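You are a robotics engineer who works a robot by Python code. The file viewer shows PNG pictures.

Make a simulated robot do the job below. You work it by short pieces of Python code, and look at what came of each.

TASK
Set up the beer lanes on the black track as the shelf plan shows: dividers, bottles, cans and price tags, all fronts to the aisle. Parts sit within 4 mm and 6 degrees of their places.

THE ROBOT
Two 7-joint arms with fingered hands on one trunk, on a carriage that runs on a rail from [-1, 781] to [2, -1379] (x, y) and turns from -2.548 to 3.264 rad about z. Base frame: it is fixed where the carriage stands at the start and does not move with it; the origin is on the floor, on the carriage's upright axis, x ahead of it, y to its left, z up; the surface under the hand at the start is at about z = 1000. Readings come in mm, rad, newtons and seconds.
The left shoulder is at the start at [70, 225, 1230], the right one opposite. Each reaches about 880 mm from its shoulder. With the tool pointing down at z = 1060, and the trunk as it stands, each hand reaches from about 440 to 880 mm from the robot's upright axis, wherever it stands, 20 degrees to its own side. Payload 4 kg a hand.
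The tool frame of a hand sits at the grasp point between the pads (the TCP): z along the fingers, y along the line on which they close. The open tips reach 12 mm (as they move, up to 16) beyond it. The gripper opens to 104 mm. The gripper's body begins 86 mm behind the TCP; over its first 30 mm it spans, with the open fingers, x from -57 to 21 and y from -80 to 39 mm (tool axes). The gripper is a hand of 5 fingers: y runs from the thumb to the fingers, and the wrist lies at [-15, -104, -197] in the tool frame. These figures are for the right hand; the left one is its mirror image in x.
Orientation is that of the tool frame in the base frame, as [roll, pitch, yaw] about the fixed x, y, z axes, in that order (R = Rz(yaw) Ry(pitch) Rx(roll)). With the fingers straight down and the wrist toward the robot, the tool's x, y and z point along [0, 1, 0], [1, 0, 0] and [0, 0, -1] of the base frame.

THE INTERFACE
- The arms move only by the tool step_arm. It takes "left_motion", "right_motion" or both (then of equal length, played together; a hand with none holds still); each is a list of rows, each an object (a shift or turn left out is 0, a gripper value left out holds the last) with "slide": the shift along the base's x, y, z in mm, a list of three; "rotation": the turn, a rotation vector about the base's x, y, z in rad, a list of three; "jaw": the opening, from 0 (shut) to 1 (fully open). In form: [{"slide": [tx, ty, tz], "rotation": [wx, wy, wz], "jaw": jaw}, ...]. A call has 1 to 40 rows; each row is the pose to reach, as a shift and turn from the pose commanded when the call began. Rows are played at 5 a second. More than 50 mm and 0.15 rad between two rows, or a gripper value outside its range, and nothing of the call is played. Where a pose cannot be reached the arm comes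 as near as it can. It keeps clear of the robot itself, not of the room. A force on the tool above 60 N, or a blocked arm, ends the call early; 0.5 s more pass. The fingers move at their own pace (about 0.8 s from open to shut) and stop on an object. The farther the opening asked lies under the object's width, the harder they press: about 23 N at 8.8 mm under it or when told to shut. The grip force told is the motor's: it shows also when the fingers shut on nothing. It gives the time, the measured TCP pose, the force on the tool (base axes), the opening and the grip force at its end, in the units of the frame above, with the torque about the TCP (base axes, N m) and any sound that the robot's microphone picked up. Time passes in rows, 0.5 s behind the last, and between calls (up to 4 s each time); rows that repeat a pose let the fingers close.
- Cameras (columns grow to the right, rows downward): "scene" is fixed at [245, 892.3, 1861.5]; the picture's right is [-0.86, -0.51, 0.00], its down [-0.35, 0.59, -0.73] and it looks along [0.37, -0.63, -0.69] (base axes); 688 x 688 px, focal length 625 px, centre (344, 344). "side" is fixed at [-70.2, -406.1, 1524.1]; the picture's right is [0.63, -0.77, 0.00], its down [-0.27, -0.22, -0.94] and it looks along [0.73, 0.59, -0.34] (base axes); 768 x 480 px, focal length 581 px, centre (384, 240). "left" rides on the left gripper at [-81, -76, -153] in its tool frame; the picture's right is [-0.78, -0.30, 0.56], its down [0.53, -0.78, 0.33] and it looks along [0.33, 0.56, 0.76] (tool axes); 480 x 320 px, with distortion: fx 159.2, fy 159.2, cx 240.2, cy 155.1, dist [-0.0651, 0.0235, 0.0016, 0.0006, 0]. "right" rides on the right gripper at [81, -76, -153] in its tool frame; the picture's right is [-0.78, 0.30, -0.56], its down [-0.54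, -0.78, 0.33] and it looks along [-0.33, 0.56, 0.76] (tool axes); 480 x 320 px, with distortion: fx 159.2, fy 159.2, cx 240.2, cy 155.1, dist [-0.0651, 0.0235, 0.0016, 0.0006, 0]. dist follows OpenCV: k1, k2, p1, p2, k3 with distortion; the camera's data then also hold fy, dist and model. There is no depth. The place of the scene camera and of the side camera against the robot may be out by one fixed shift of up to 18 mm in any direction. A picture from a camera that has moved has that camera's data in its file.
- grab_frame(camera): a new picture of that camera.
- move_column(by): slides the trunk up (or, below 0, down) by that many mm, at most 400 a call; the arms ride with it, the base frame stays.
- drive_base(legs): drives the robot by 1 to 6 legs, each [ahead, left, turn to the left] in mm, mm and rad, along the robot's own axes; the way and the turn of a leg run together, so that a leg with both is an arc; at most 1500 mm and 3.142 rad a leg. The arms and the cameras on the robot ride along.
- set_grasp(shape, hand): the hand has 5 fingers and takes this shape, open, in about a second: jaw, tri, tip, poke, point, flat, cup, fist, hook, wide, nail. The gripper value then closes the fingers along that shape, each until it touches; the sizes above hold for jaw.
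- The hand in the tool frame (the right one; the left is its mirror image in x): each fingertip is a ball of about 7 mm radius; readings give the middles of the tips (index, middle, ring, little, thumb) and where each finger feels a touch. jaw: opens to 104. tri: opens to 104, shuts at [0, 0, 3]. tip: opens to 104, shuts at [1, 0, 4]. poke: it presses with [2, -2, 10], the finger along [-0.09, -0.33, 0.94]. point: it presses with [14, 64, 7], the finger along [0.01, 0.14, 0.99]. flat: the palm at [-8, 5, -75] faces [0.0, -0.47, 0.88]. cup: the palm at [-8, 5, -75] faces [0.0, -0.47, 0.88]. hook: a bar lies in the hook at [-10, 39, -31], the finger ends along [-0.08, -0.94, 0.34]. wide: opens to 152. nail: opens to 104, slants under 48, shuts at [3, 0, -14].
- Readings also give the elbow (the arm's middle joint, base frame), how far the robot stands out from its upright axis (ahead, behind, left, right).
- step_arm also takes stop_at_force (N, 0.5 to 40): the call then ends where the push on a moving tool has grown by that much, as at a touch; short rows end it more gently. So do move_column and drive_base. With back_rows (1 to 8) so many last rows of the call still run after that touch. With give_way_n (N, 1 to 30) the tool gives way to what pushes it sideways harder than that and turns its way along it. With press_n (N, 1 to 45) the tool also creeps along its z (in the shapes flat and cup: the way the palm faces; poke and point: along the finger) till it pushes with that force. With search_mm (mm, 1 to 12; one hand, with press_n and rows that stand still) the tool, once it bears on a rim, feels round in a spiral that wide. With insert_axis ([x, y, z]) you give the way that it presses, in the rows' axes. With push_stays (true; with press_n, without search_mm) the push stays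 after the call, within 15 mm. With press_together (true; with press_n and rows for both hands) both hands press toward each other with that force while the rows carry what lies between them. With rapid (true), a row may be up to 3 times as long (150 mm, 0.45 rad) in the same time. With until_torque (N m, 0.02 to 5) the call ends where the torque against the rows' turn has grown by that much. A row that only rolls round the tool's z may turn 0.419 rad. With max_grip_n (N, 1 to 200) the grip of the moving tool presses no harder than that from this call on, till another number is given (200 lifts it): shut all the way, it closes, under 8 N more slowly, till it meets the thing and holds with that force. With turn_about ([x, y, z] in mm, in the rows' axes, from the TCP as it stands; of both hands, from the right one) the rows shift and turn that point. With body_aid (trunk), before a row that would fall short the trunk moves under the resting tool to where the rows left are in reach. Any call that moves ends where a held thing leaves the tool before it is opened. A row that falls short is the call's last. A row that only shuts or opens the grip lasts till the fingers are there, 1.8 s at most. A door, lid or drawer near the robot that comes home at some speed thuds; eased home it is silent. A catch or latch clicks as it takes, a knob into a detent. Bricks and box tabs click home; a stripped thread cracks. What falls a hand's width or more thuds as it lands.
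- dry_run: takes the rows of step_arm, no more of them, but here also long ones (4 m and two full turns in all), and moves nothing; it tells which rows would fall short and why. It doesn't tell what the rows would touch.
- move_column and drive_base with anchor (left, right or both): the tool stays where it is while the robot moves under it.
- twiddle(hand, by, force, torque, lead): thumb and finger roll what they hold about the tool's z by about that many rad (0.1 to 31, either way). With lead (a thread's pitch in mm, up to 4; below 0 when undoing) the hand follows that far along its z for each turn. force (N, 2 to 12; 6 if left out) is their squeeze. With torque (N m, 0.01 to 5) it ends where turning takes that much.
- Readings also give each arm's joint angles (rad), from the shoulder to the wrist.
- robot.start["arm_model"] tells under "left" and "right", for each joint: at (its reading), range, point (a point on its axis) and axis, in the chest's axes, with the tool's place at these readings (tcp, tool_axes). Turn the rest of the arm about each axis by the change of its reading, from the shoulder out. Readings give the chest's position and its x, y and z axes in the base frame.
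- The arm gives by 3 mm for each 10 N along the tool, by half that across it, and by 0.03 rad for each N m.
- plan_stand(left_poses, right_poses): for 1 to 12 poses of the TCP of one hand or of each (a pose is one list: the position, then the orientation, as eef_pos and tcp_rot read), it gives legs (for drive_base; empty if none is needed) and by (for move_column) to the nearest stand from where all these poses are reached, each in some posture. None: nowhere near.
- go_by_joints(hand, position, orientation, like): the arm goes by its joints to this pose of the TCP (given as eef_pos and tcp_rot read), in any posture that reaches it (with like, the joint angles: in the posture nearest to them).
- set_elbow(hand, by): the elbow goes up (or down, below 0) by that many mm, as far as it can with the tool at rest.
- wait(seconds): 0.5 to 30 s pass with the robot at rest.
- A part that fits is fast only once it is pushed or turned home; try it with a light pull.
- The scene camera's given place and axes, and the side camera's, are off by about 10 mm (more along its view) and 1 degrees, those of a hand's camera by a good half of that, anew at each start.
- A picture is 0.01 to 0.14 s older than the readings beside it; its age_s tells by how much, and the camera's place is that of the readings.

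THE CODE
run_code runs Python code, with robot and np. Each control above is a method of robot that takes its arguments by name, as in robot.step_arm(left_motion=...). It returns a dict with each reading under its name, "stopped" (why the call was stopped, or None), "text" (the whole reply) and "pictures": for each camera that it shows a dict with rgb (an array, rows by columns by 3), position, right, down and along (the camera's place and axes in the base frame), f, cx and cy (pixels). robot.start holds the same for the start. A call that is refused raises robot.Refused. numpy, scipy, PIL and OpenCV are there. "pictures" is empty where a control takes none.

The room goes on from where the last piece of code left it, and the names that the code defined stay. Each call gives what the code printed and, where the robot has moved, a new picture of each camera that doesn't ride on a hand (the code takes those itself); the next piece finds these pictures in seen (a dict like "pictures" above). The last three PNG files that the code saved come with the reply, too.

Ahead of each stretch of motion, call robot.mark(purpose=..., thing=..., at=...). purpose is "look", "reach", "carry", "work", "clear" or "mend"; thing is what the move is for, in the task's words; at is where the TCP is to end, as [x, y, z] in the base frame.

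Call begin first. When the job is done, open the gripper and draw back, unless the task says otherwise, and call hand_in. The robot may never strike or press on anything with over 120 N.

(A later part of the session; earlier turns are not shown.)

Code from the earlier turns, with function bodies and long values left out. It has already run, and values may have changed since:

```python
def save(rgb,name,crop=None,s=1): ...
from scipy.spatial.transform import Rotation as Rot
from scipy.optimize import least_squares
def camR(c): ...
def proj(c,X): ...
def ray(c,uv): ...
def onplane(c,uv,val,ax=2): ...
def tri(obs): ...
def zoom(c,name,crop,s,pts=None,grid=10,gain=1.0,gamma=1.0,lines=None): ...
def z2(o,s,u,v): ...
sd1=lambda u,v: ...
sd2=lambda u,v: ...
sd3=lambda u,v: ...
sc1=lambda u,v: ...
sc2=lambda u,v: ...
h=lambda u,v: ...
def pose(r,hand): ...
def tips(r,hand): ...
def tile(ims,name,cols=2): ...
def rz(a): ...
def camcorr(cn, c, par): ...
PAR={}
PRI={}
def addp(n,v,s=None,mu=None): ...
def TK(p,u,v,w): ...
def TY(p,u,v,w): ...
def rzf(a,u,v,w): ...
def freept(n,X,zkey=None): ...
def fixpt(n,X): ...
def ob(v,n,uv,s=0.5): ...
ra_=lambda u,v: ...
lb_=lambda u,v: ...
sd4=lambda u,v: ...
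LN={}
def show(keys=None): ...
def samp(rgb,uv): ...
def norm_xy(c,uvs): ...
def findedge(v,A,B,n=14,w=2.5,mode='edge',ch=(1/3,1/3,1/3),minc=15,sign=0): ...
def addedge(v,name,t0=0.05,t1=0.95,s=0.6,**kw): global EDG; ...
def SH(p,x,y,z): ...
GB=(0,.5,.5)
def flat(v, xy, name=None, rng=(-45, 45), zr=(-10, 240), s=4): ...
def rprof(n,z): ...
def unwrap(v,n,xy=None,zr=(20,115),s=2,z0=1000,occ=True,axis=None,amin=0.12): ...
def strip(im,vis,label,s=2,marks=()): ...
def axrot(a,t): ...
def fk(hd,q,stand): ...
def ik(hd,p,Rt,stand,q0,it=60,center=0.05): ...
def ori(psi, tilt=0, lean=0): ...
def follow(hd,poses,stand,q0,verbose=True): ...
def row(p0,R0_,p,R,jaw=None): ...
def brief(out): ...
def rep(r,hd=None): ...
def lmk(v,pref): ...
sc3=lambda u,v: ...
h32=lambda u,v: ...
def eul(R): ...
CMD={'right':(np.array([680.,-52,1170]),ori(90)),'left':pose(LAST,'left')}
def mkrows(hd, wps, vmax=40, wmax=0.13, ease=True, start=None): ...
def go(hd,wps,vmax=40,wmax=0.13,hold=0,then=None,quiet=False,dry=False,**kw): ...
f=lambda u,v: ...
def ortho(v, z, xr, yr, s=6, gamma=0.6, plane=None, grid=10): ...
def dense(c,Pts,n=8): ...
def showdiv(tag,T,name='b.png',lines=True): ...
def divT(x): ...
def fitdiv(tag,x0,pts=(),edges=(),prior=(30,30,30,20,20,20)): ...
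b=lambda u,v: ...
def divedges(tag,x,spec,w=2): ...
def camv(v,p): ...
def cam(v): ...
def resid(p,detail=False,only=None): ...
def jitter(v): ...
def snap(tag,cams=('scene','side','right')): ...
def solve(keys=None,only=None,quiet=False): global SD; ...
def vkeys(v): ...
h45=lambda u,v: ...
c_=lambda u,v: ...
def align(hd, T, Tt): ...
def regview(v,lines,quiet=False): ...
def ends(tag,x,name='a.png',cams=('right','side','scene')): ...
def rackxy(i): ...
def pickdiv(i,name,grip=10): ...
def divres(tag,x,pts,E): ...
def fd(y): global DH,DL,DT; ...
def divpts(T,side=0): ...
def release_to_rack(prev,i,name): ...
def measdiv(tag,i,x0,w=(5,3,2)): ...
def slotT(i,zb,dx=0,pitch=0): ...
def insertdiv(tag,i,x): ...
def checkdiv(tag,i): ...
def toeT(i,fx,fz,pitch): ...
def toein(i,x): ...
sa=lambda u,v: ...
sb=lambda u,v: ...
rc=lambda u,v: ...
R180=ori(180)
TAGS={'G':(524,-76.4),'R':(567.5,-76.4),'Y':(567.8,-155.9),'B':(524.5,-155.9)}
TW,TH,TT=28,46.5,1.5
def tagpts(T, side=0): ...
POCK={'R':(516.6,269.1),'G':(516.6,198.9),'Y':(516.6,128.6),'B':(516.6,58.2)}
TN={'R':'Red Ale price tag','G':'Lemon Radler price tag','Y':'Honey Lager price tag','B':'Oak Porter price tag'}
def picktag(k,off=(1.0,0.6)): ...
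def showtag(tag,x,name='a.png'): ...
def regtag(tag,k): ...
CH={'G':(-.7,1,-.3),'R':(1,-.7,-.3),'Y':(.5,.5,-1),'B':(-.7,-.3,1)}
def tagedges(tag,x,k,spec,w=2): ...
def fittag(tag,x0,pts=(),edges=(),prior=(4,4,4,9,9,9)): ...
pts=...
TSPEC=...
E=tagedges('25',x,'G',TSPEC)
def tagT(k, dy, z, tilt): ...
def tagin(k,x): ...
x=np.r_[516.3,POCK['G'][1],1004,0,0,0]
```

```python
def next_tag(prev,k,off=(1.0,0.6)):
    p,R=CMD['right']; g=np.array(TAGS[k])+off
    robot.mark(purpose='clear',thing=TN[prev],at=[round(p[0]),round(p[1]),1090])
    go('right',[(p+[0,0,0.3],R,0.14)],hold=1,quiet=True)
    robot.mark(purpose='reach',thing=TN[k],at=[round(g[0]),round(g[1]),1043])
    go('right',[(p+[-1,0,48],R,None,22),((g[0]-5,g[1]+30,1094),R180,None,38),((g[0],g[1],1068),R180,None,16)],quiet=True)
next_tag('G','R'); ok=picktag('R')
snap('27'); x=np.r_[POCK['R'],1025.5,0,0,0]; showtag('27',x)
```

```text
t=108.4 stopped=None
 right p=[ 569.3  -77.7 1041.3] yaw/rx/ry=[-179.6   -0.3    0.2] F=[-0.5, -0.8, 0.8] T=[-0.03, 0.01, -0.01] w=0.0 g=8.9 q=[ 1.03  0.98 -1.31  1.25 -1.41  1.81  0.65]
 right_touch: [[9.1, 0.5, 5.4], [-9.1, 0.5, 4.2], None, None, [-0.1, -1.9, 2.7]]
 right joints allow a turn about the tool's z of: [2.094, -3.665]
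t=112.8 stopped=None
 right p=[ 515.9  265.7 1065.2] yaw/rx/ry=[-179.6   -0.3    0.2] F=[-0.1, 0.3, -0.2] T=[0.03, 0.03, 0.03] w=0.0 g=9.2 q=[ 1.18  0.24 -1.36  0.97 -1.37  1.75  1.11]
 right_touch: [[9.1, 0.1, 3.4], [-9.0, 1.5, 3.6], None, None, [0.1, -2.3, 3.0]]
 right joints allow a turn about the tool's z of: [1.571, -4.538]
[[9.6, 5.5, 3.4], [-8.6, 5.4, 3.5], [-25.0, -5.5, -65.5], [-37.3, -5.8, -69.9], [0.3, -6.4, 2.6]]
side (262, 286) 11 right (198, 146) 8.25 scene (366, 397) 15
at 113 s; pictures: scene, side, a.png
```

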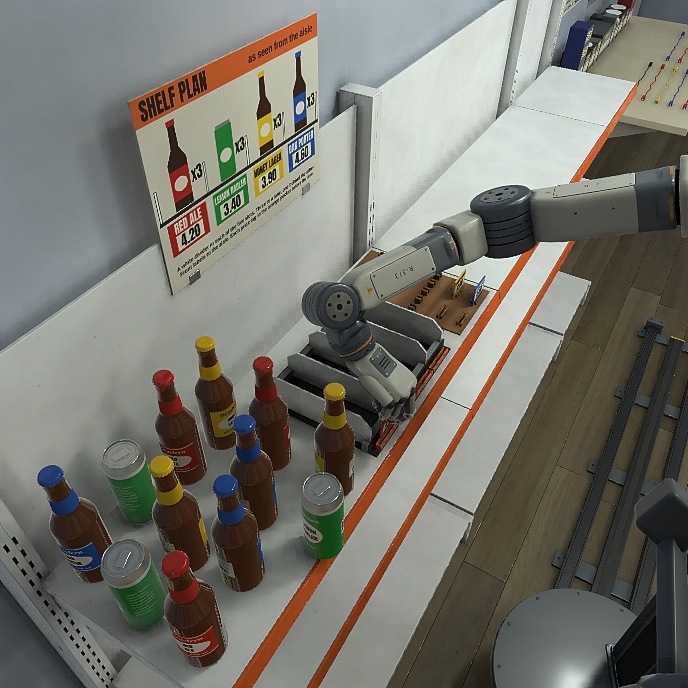

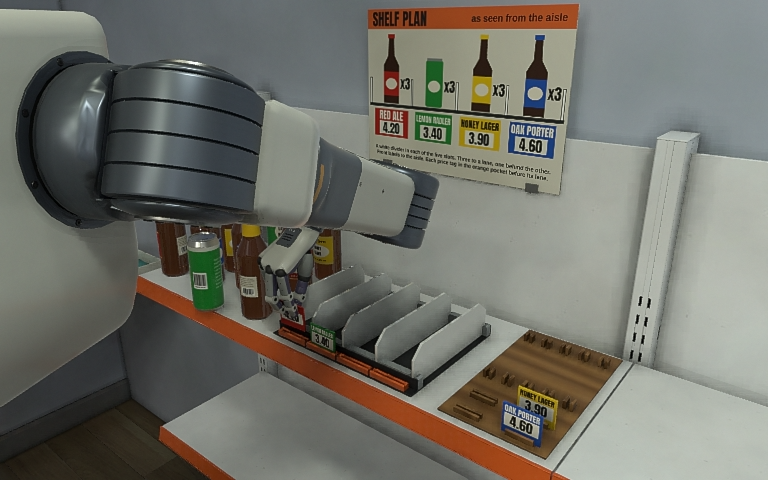

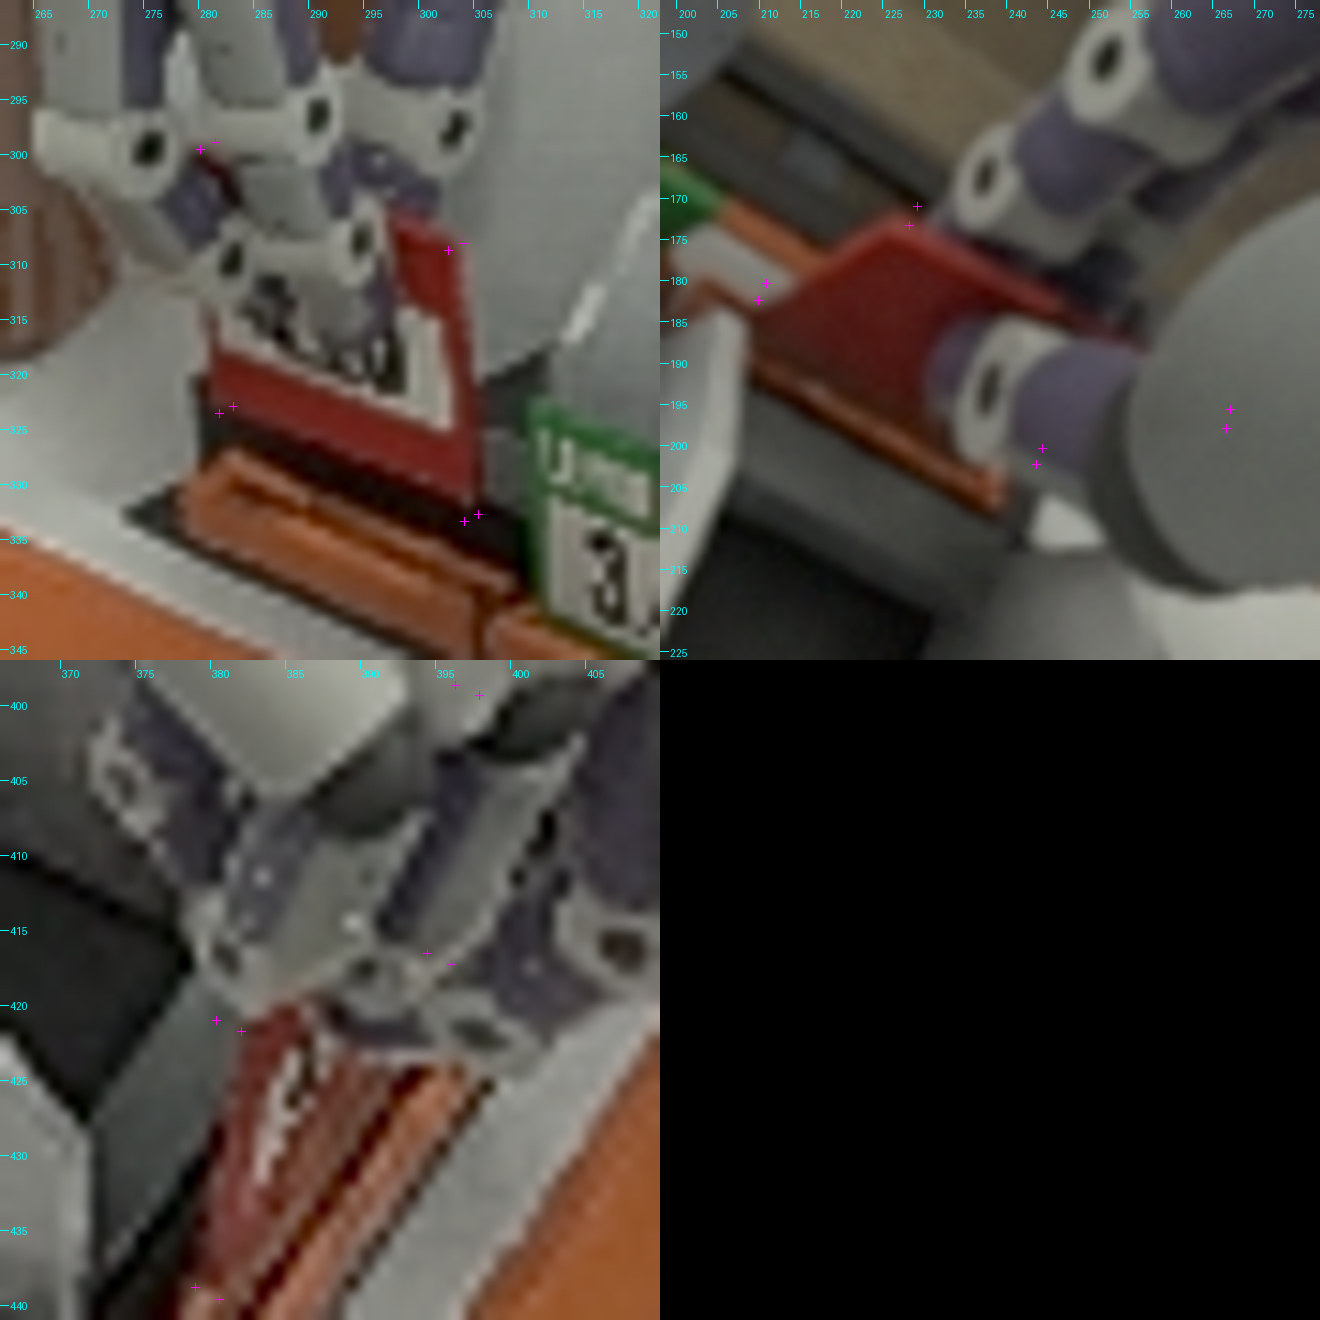

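```python
def regtag(tag,k):
    t=(POCK[k][1]+200)/950; i='RGYB'.index(k)+1; v='right'+tag
    for a,m in zip('xyz',(-2.3,-.3,-1.5)): PRI[v+'_d'+a]=(m,1.5); PAR[v+'_d'+a]=m
    L=[('front',max(t-.3,-.3),t-.08,dict(n=20,ch=GB,w=2.5)),('sd%d'%i,.02,.5,dict(mode='ridge',w=3,s=1.5))]
    if i<4: L.append(('sd%d'%(i+1),.02,.6,dict(mode='ridge',w=3,s=2.5)))
    regview(v,L)
regtag('27','R')
pts=[('side',0,-1,(281.2,322.6)),('side',3,-1,(304.5,331.8)),('side',2,-1,(302.2,308)),('right',2,1,(226,175)),('right',3,1,(208.5,184)),('scene',1,1,(382,420.9))]
x=fittag('27',x,pts)
E=tagedges('27',x,'R',[s for s in TSPEC if s[:2]!=('right',3)]); x=fittag('27',x,pts,E); showtag('27',x)
```

```text
right27 [np.float64(-2.0), np.float64(0.7), np.float64(-0.7), np.float64(-0.1), np.float64(-0.1), np.float64(-0.7)] [('front', np.float64(-0.15), np.float64(0.8)), ('sd1', np.float64(0.13), np.float64(0.05)), ('sd2', np.float64(-0.25), np.float64(0.06))]
tag [ 516.4  269.  1027. ] rx/ry/rz deg [ 0.8 -0.4  3.4] sd [0.6 0.7 0.6 1.5 1.8 1.6] rms 1.19 BL [ 514.8  297.  1027.4] BR [ 518.1  241.1 1026.6]
tag [ 516.5  269.1 1027.4] rx/ry/rz deg [ 1.6 -1.1  2.6] sd [0.4 0.4 0.5 1.3 1.4 1. ] rms 0.86 BL [ 515.2  297.  1028.1] BR [ 517.8  241.1 1026.6]
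side (262, 285) 11 right (198, 146) 8.25 scene (367, 396) 15
at 113 s; pictures: a.png
```

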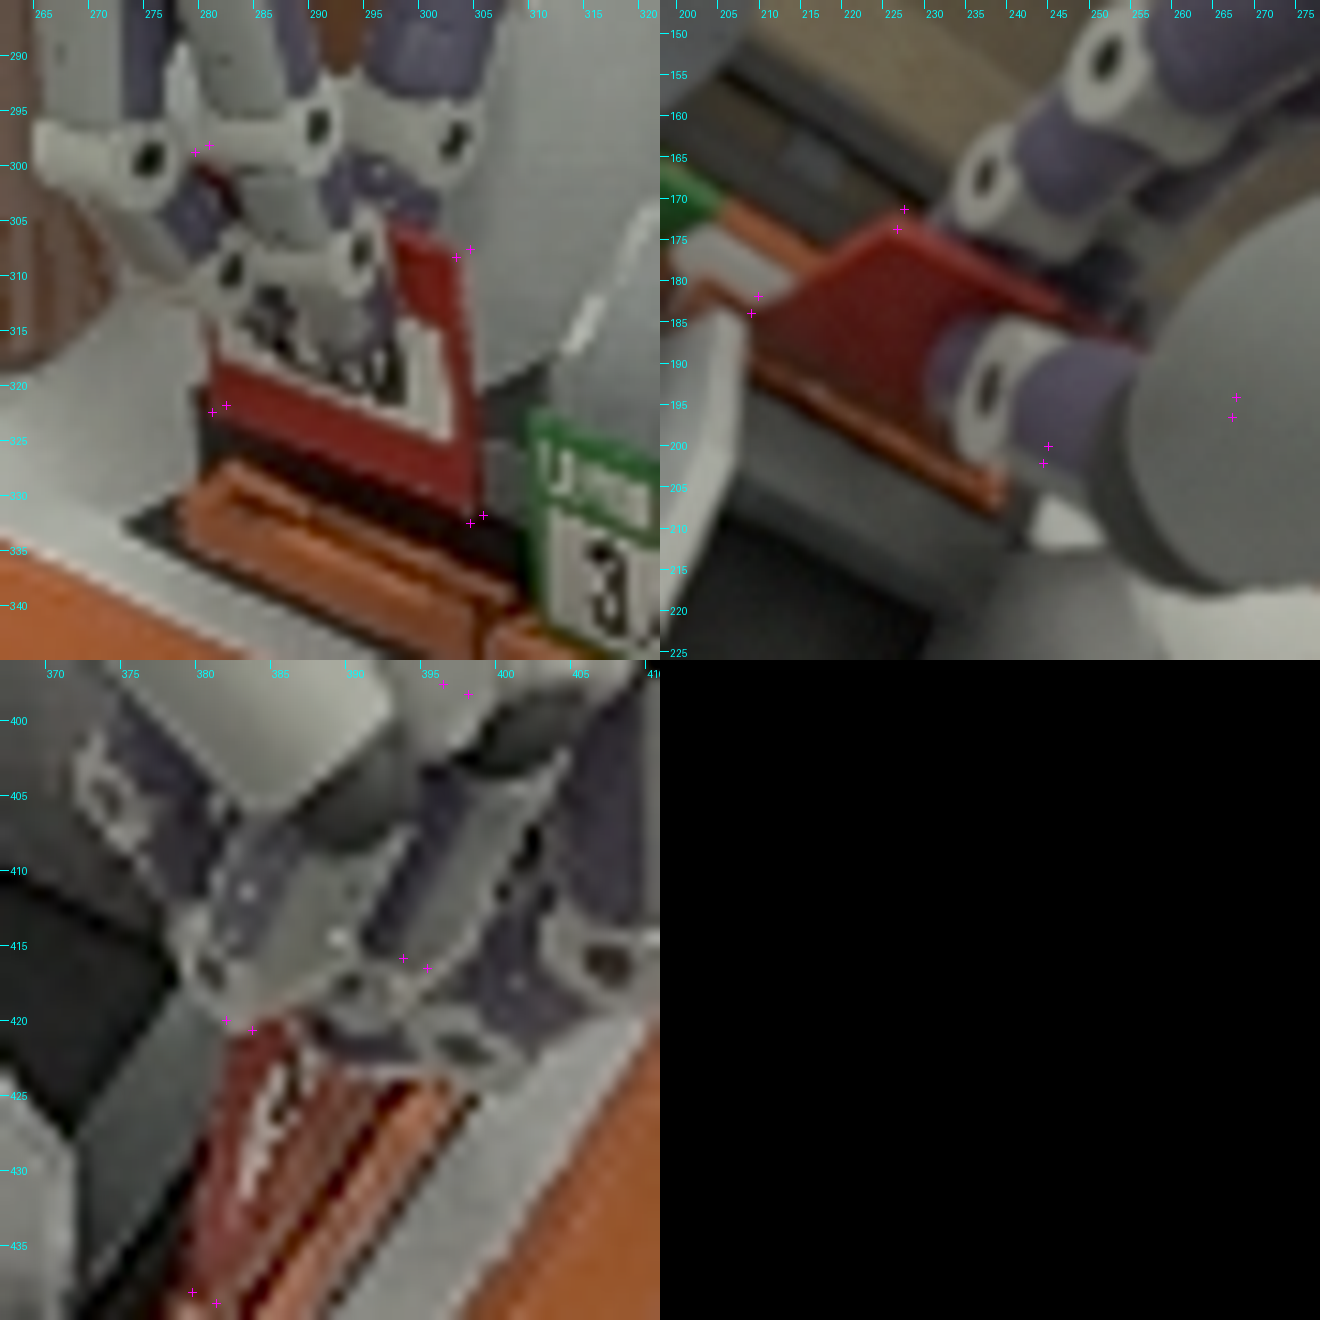

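```python
x=np.r_[516.5,269.2,1027.3,np.radians([0.8,-1.4,2.6])*100]
r=tagin('R',x); snap('28'); x=np.r_[516.3,POCK['R'][1],1004,0,0,0]; showtag('28',x)
```

```text
t=116.0 stopped=stopped in row 13 (right hand): the force on the tool changed by as much as was asked; the commanded pose now lies on the row's line, as far along as the tool got
 right p=[ 516.8  266.6 1041.4] yaw/rx/ry=[177.5  -0.9   1.4] F=[-0.6, -0.2, 0.9] T=[0.0, -0.01, 0.02] w=0.0 g=8.5 q=[ 1.15  0.22 -1.37  0.89 -1.37  1.72  1.1 ]
 right_touch: [[9.4, -0.9, 3.8], [-9.3, 1.5, 4.0], None, None, [1.0, -1.4, 2.7]]
 right joints allow a turn about the tool's z of: [1.571, -4.538]
 stopped in row 13 (right hand): the force on the tool changed by as much as was asked; the commanded pose now lies on the row's line, as far along as the tool got
side (263, 297) 11 right (199, 145) 8.25 scene (365, 405) 15
at 116 s; pictures: scene, side, a.png
```

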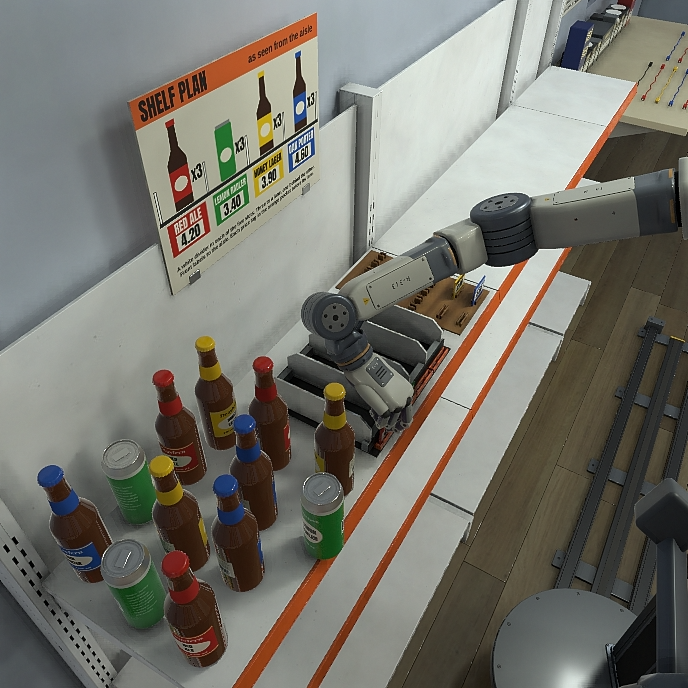

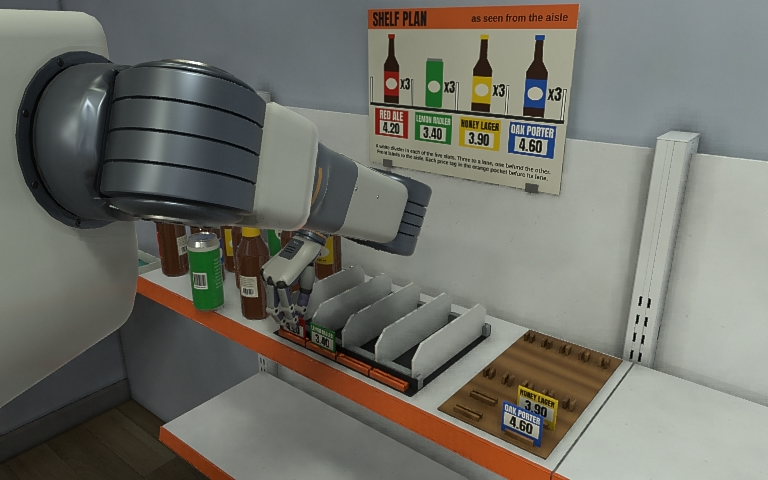

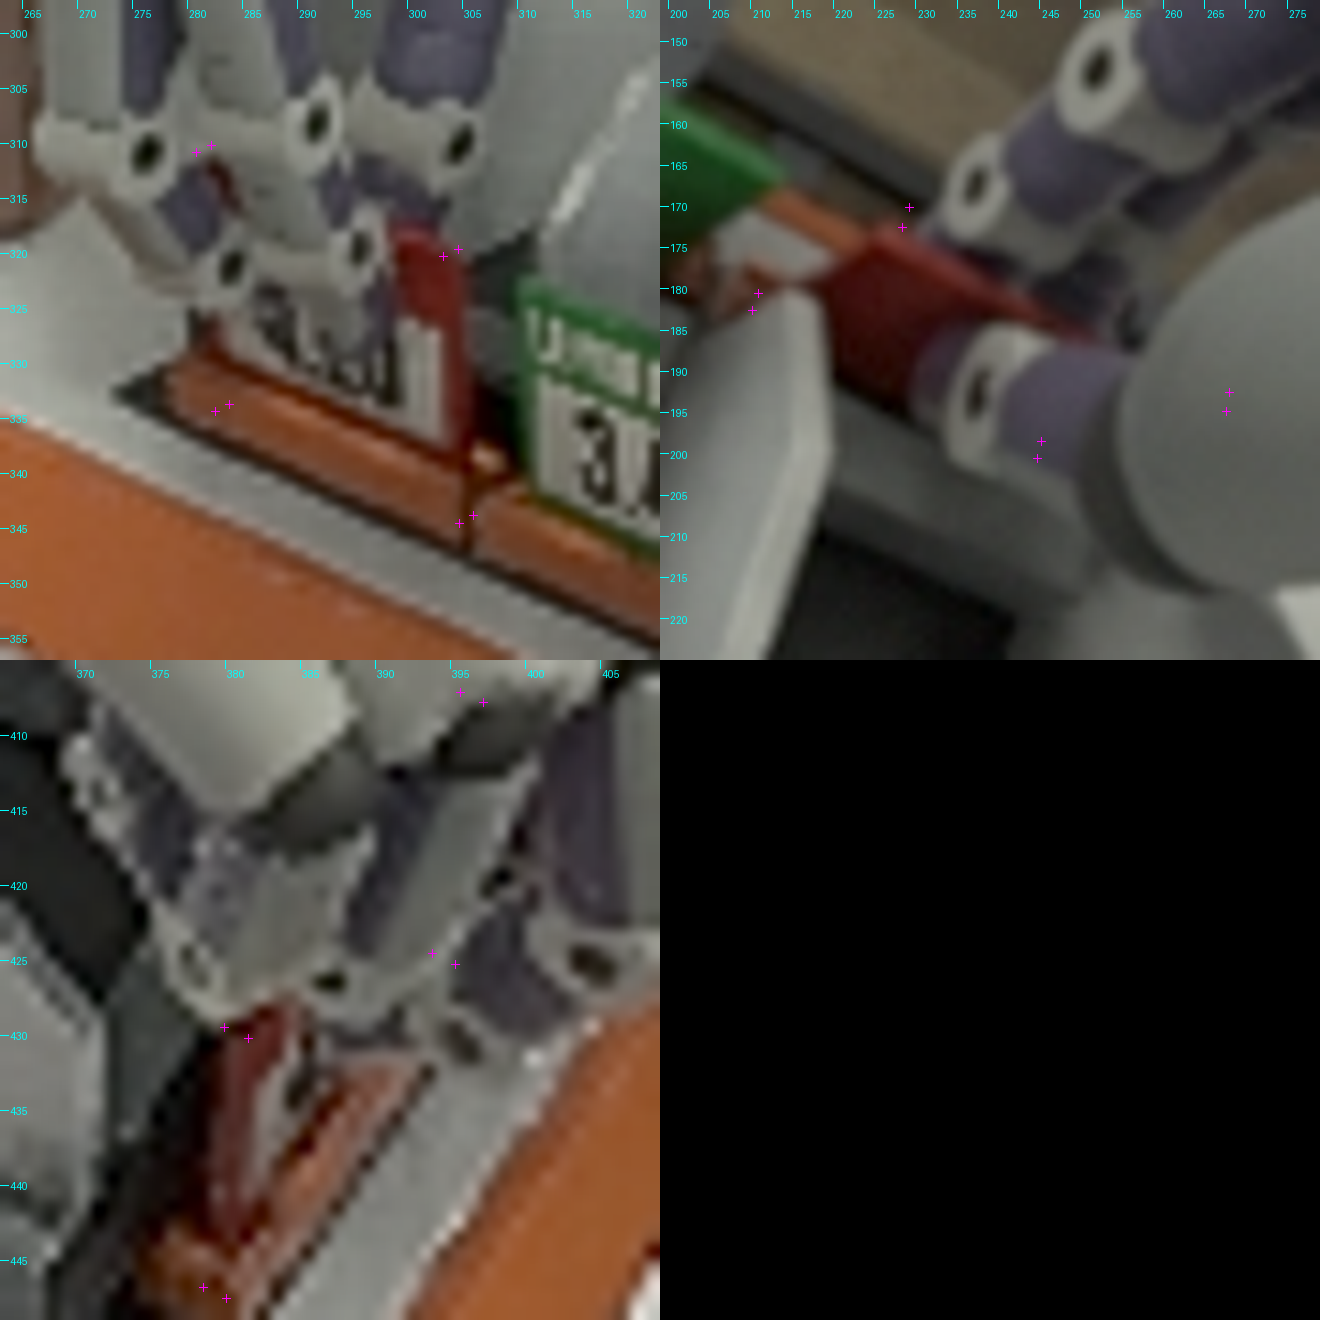

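```python
next_tag('R','B'); ok=picktag('B')
snap('29'); x=np.r_[POCK['B'],1026,0,0,4]; regtag('29','B'); showtag('29',x)
```

```text
t=124.2 stopped=None
 right p=[ 526.1 -153.1 1042.8] yaw/rx/ry=[-179.8   -0.2   -0.1] F=[-0.4, 0.1, -0.3] T=[-0.01, 0.01, -0.02] w=0.1 g=9.1 q=[ 0.94  1.21 -1.31  1.44 -1.38  1.75  0.59]
 right_touch: [[8.5, 0.4, 4.0], [-8.4, 1.1, 4.4], None, None, [0.2, -1.7, 2.7]]
 right joints allow a turn about the tool's z of: [2.269, -3.665]
t=127.4 stopped=None
 right p=[ 515.8   57.9 1062.9] yaw/rx/ry=[179.8   0.1   0.3] F=[-0.9, -0.3, 0.0] T=[-0.04, 0.02, 0.01] w=0.1 g=8.6 q=[ 1.06  0.82 -1.31  1.47 -1.35  1.76  1.04]
 right_touch: [[7.0, 0.0, 3.9], [-9.3, 1.8, 3.8], None, None, [0.3, -2.4, 3.8]]
 right joints allow a turn about the tool's z of: [1.92, -4.189]
[[9.3, 5.2, 4.0], [-8.7, 6.3, 3.9], [-25.6, -5.6, -65.3], [-37.0, -5.3, -70.1], [0.0, -8.9, 2.9]]
right29 [np.float64(-2.4), np.float64(-1.8), np.float64(-1.9), np.float64(-0.1), np.float64(0.0), np.float64(0.1)] [('front', np.float64(-0.09), np.float64(0.59)), ('sd4', np.float64(-0.07), np.float64(0.11))]
side (359, 326) 11 right (196, 147) 8.25 scene (418, 322) 15
at 127 s; pictures: scene, side, a.png
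```

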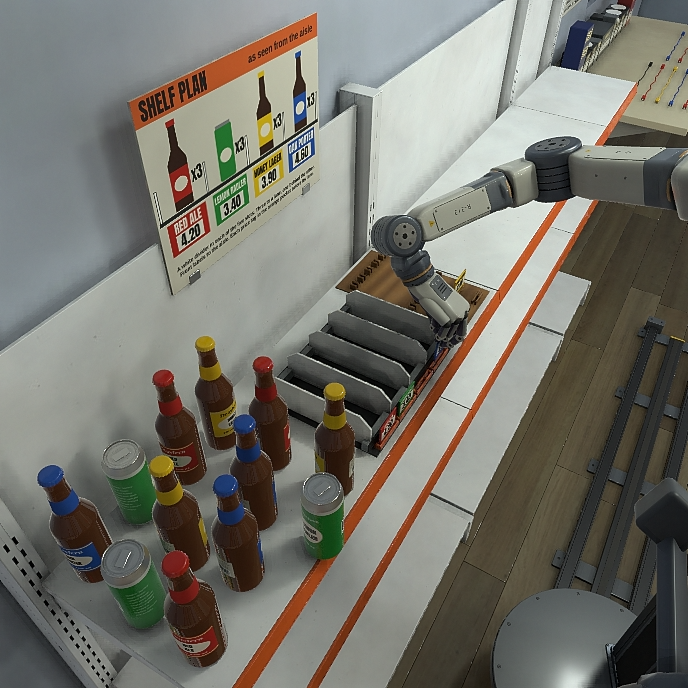

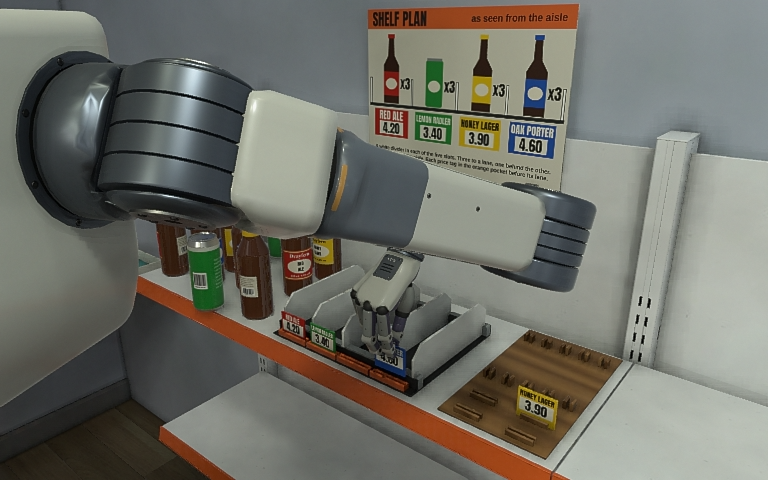

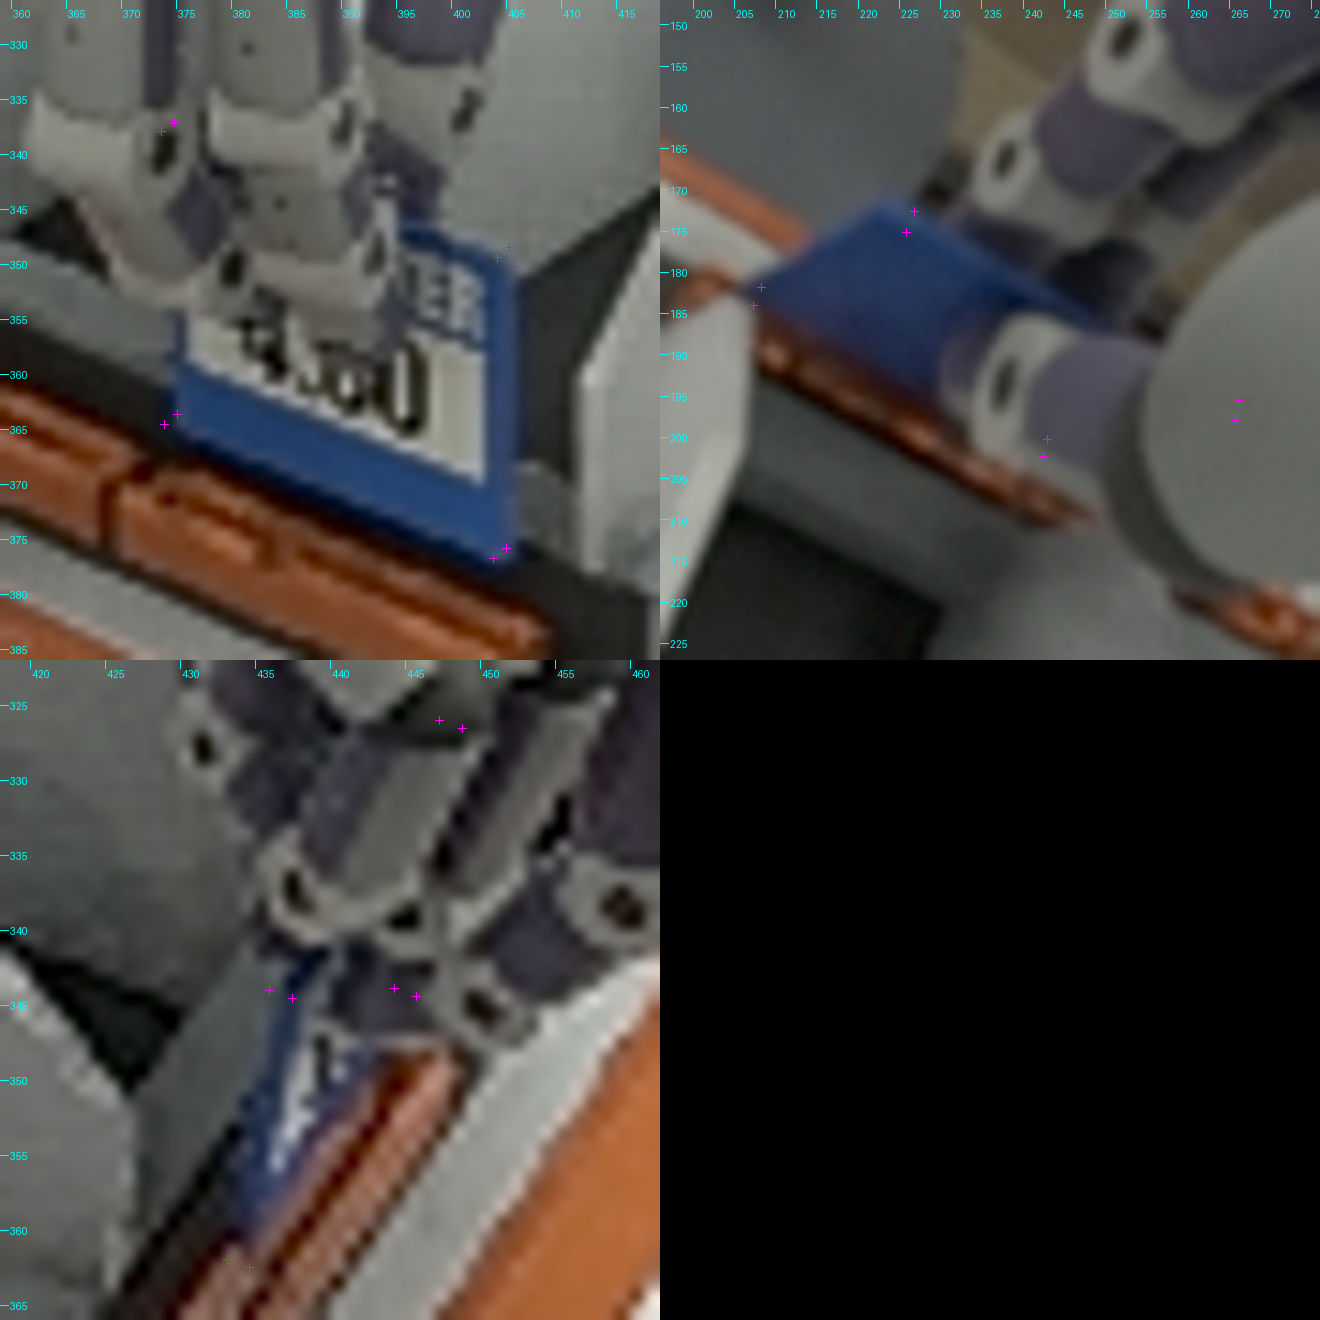

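```python
pts=[('side',0,-1,(375,365.3)),('side',3,-1,(404.3,377.8)),('side',2,-1,(404.7,350)),('right',2,1,(223.5,173.5)),('right',3,1,(206.5,183)),('scene',1,1,(436.3,343)),('scene',0,-1,(434.8,361))]
x=fittag('29',x,pts)
E=tagedges('29',x,'B',TSPEC); x=fittag('29',x,pts,E); showtag('29',x)
```

```text
tag [ 516.3   56.5 1025.9] rx/ry/rz deg [0.8 0.2 1.1] sd [0.5 0.5 0.5 1.2 1.5 1.3] rms 0.70 BL [ 515.8   84.5 1026.2] BR [ 516.8   28.5 1025.5]
none scene 0
tag [ 516.3   56.3 1025.3] rx/ry/rz deg [ 0.9 -0.2  0.8] sd [0.3 0.4 0.4 1.  1.  1.1] rms 0.82 BL [ 515.9   84.3 1025.8] BR [ 516.7   28.3 1024.9]
side (360, 327) 11 right (195, 146) 8.25 scene (419, 321) 15
at 127 s; pictures: a.png
```

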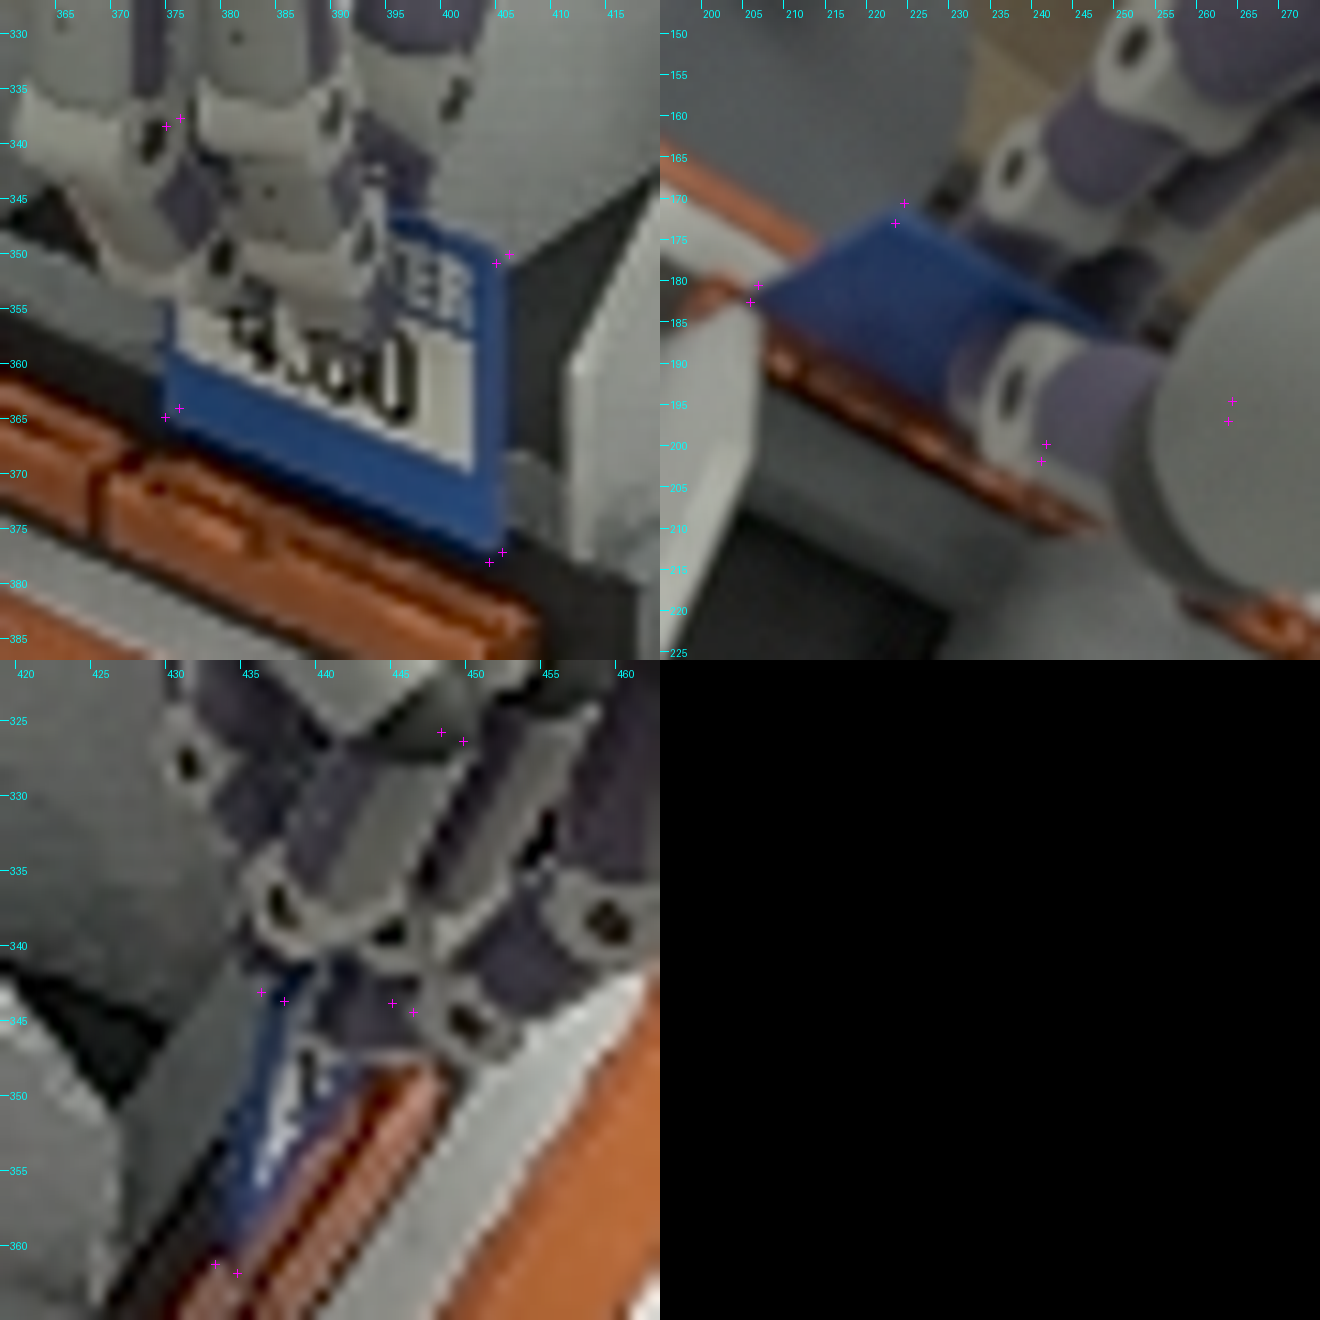

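```python
x=np.r_[516.3,56.4,1025.6,np.radians([0.5,0,1.0])*100]
r=tagin('B',x); snap('30'); x=np.r_[516.3,POCK['B'][1],1004,0,0,0]; showtag('30',x)
```

```text
t=130.5 stopped=None
 right p=[ 516.9   59.  1042.2] yaw/rx/ry=[179.   -0.6   0.2] F=[-0.7, -0.1, 5.0] T=[0.01, 0.01, -0.03] w=0.1 g=9.0 q=[ 1.03  0.8  -1.32  1.42 -1.37  1.73  1.02]
 right_touch: [[8.7, 0.5, 4.0], [-8.6, 1.6, 4.0], None, None, [-0.8, -2.9, 3.2]]
 right joints allow a turn about the tool's z of: [1.92, -4.189]
side (359, 339) 11 right (195, 144) 8.25 scene (417, 330) 15
at 131 s; pictures: scene, side, a.png
```

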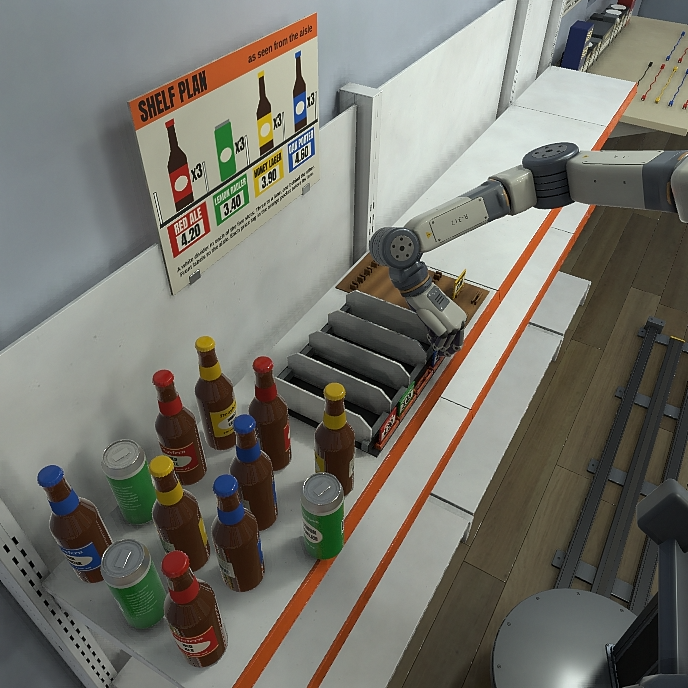

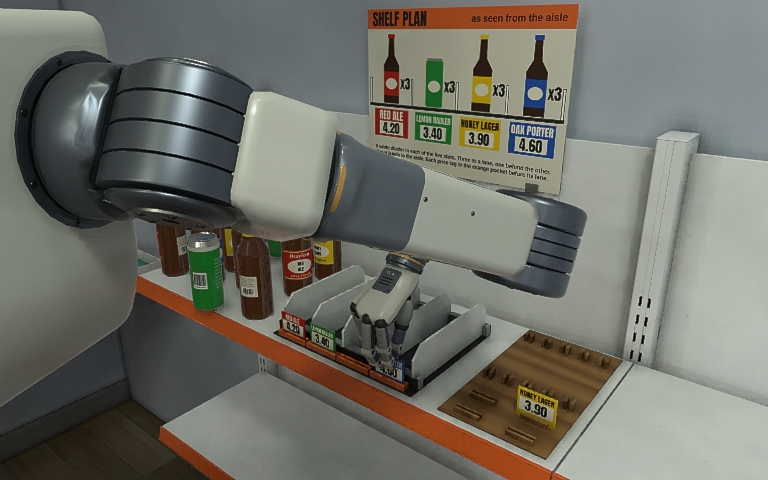

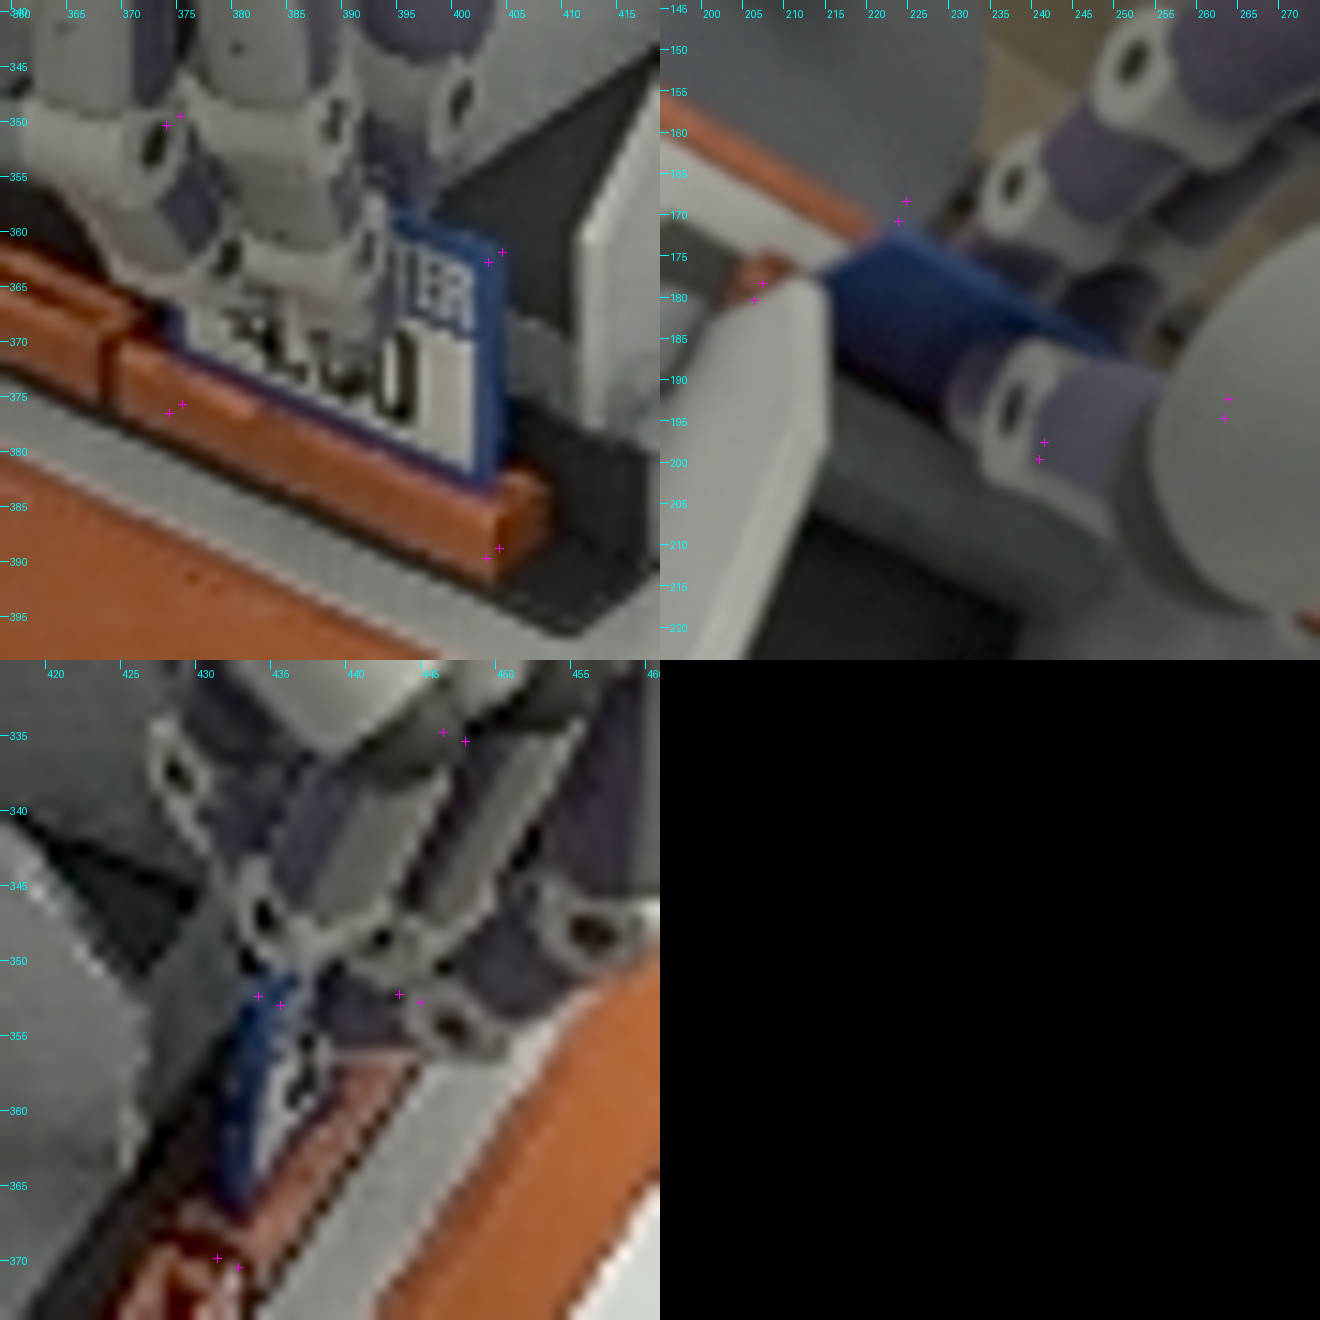

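```python
next_tag('B','Y'); ok=picktag('Y')
snap('31'); x=np.r_[POCK['Y'],1026,0,0,3]; regtag('31','Y'); showtag('31',x)
```

```text
t=137.9 stopped=None
 right p=[ 569.1 -155.8 1041.4] yaw/rx/ry=[-179.9   -0.2    0.2] F=[0.0, 0.7, -0.6] T=[0.0, 0.01, 0.0] w=0.5 g=8.7 q=[ 0.99  1.1  -1.3   1.22 -1.43  1.83  0.49]
 right_touch: [[9.5, 1.5, 4.3], [-8.5, 2.2, 4.1], None, None, [0.1, -1.1, 2.7]]
 right joints allow a turn about the tool's z of: [2.269, -3.491]
t=141.7 stopped=None
 right p=[ 517.6  127.6 1062.5] yaw/rx/ry=[-179.9   -0.2    0.3] F=[0.1, -0.1, 0.4] T=[0.0, -0.02, 0.01] w=1.0 g=9.0 q=[ 1.09  0.63 -1.31  1.35 -1.37  1.76  1.1 ]
 right_touch: [[8.0, 1.1, 2.2], [-8.9, 1.3, 2.9], None, None, [-0.3, -2.2, 3.0]]
 right joints allow a turn about the tool's z of: [1.745, -4.363]
[[7.8, 5.9, 3.9], [-8.7, 7.3, 2.9], [-25.1, -4.0, -65.5], [-36.8, -4.5, -69.8], [-0.6, -6.9, 3.7]]
right31 [np.float64(-0.4), np.float64(-1.2), np.float64(-1.1), np.float64(-0.5), np.float64(-0.4), np.float64(-1.0)] [('front', np.float64(-0.24), np.float64(0.87)), ('sd3', np.float64(0.12), np.float64(0.13)), ('sd4', np.float64(-0.32), np.float64(0.31))]
side (324, 311) 11 right (197, 146) 8.25 scene (402, 345) 15
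at 142 s; pictures: scene, side, a.png
```

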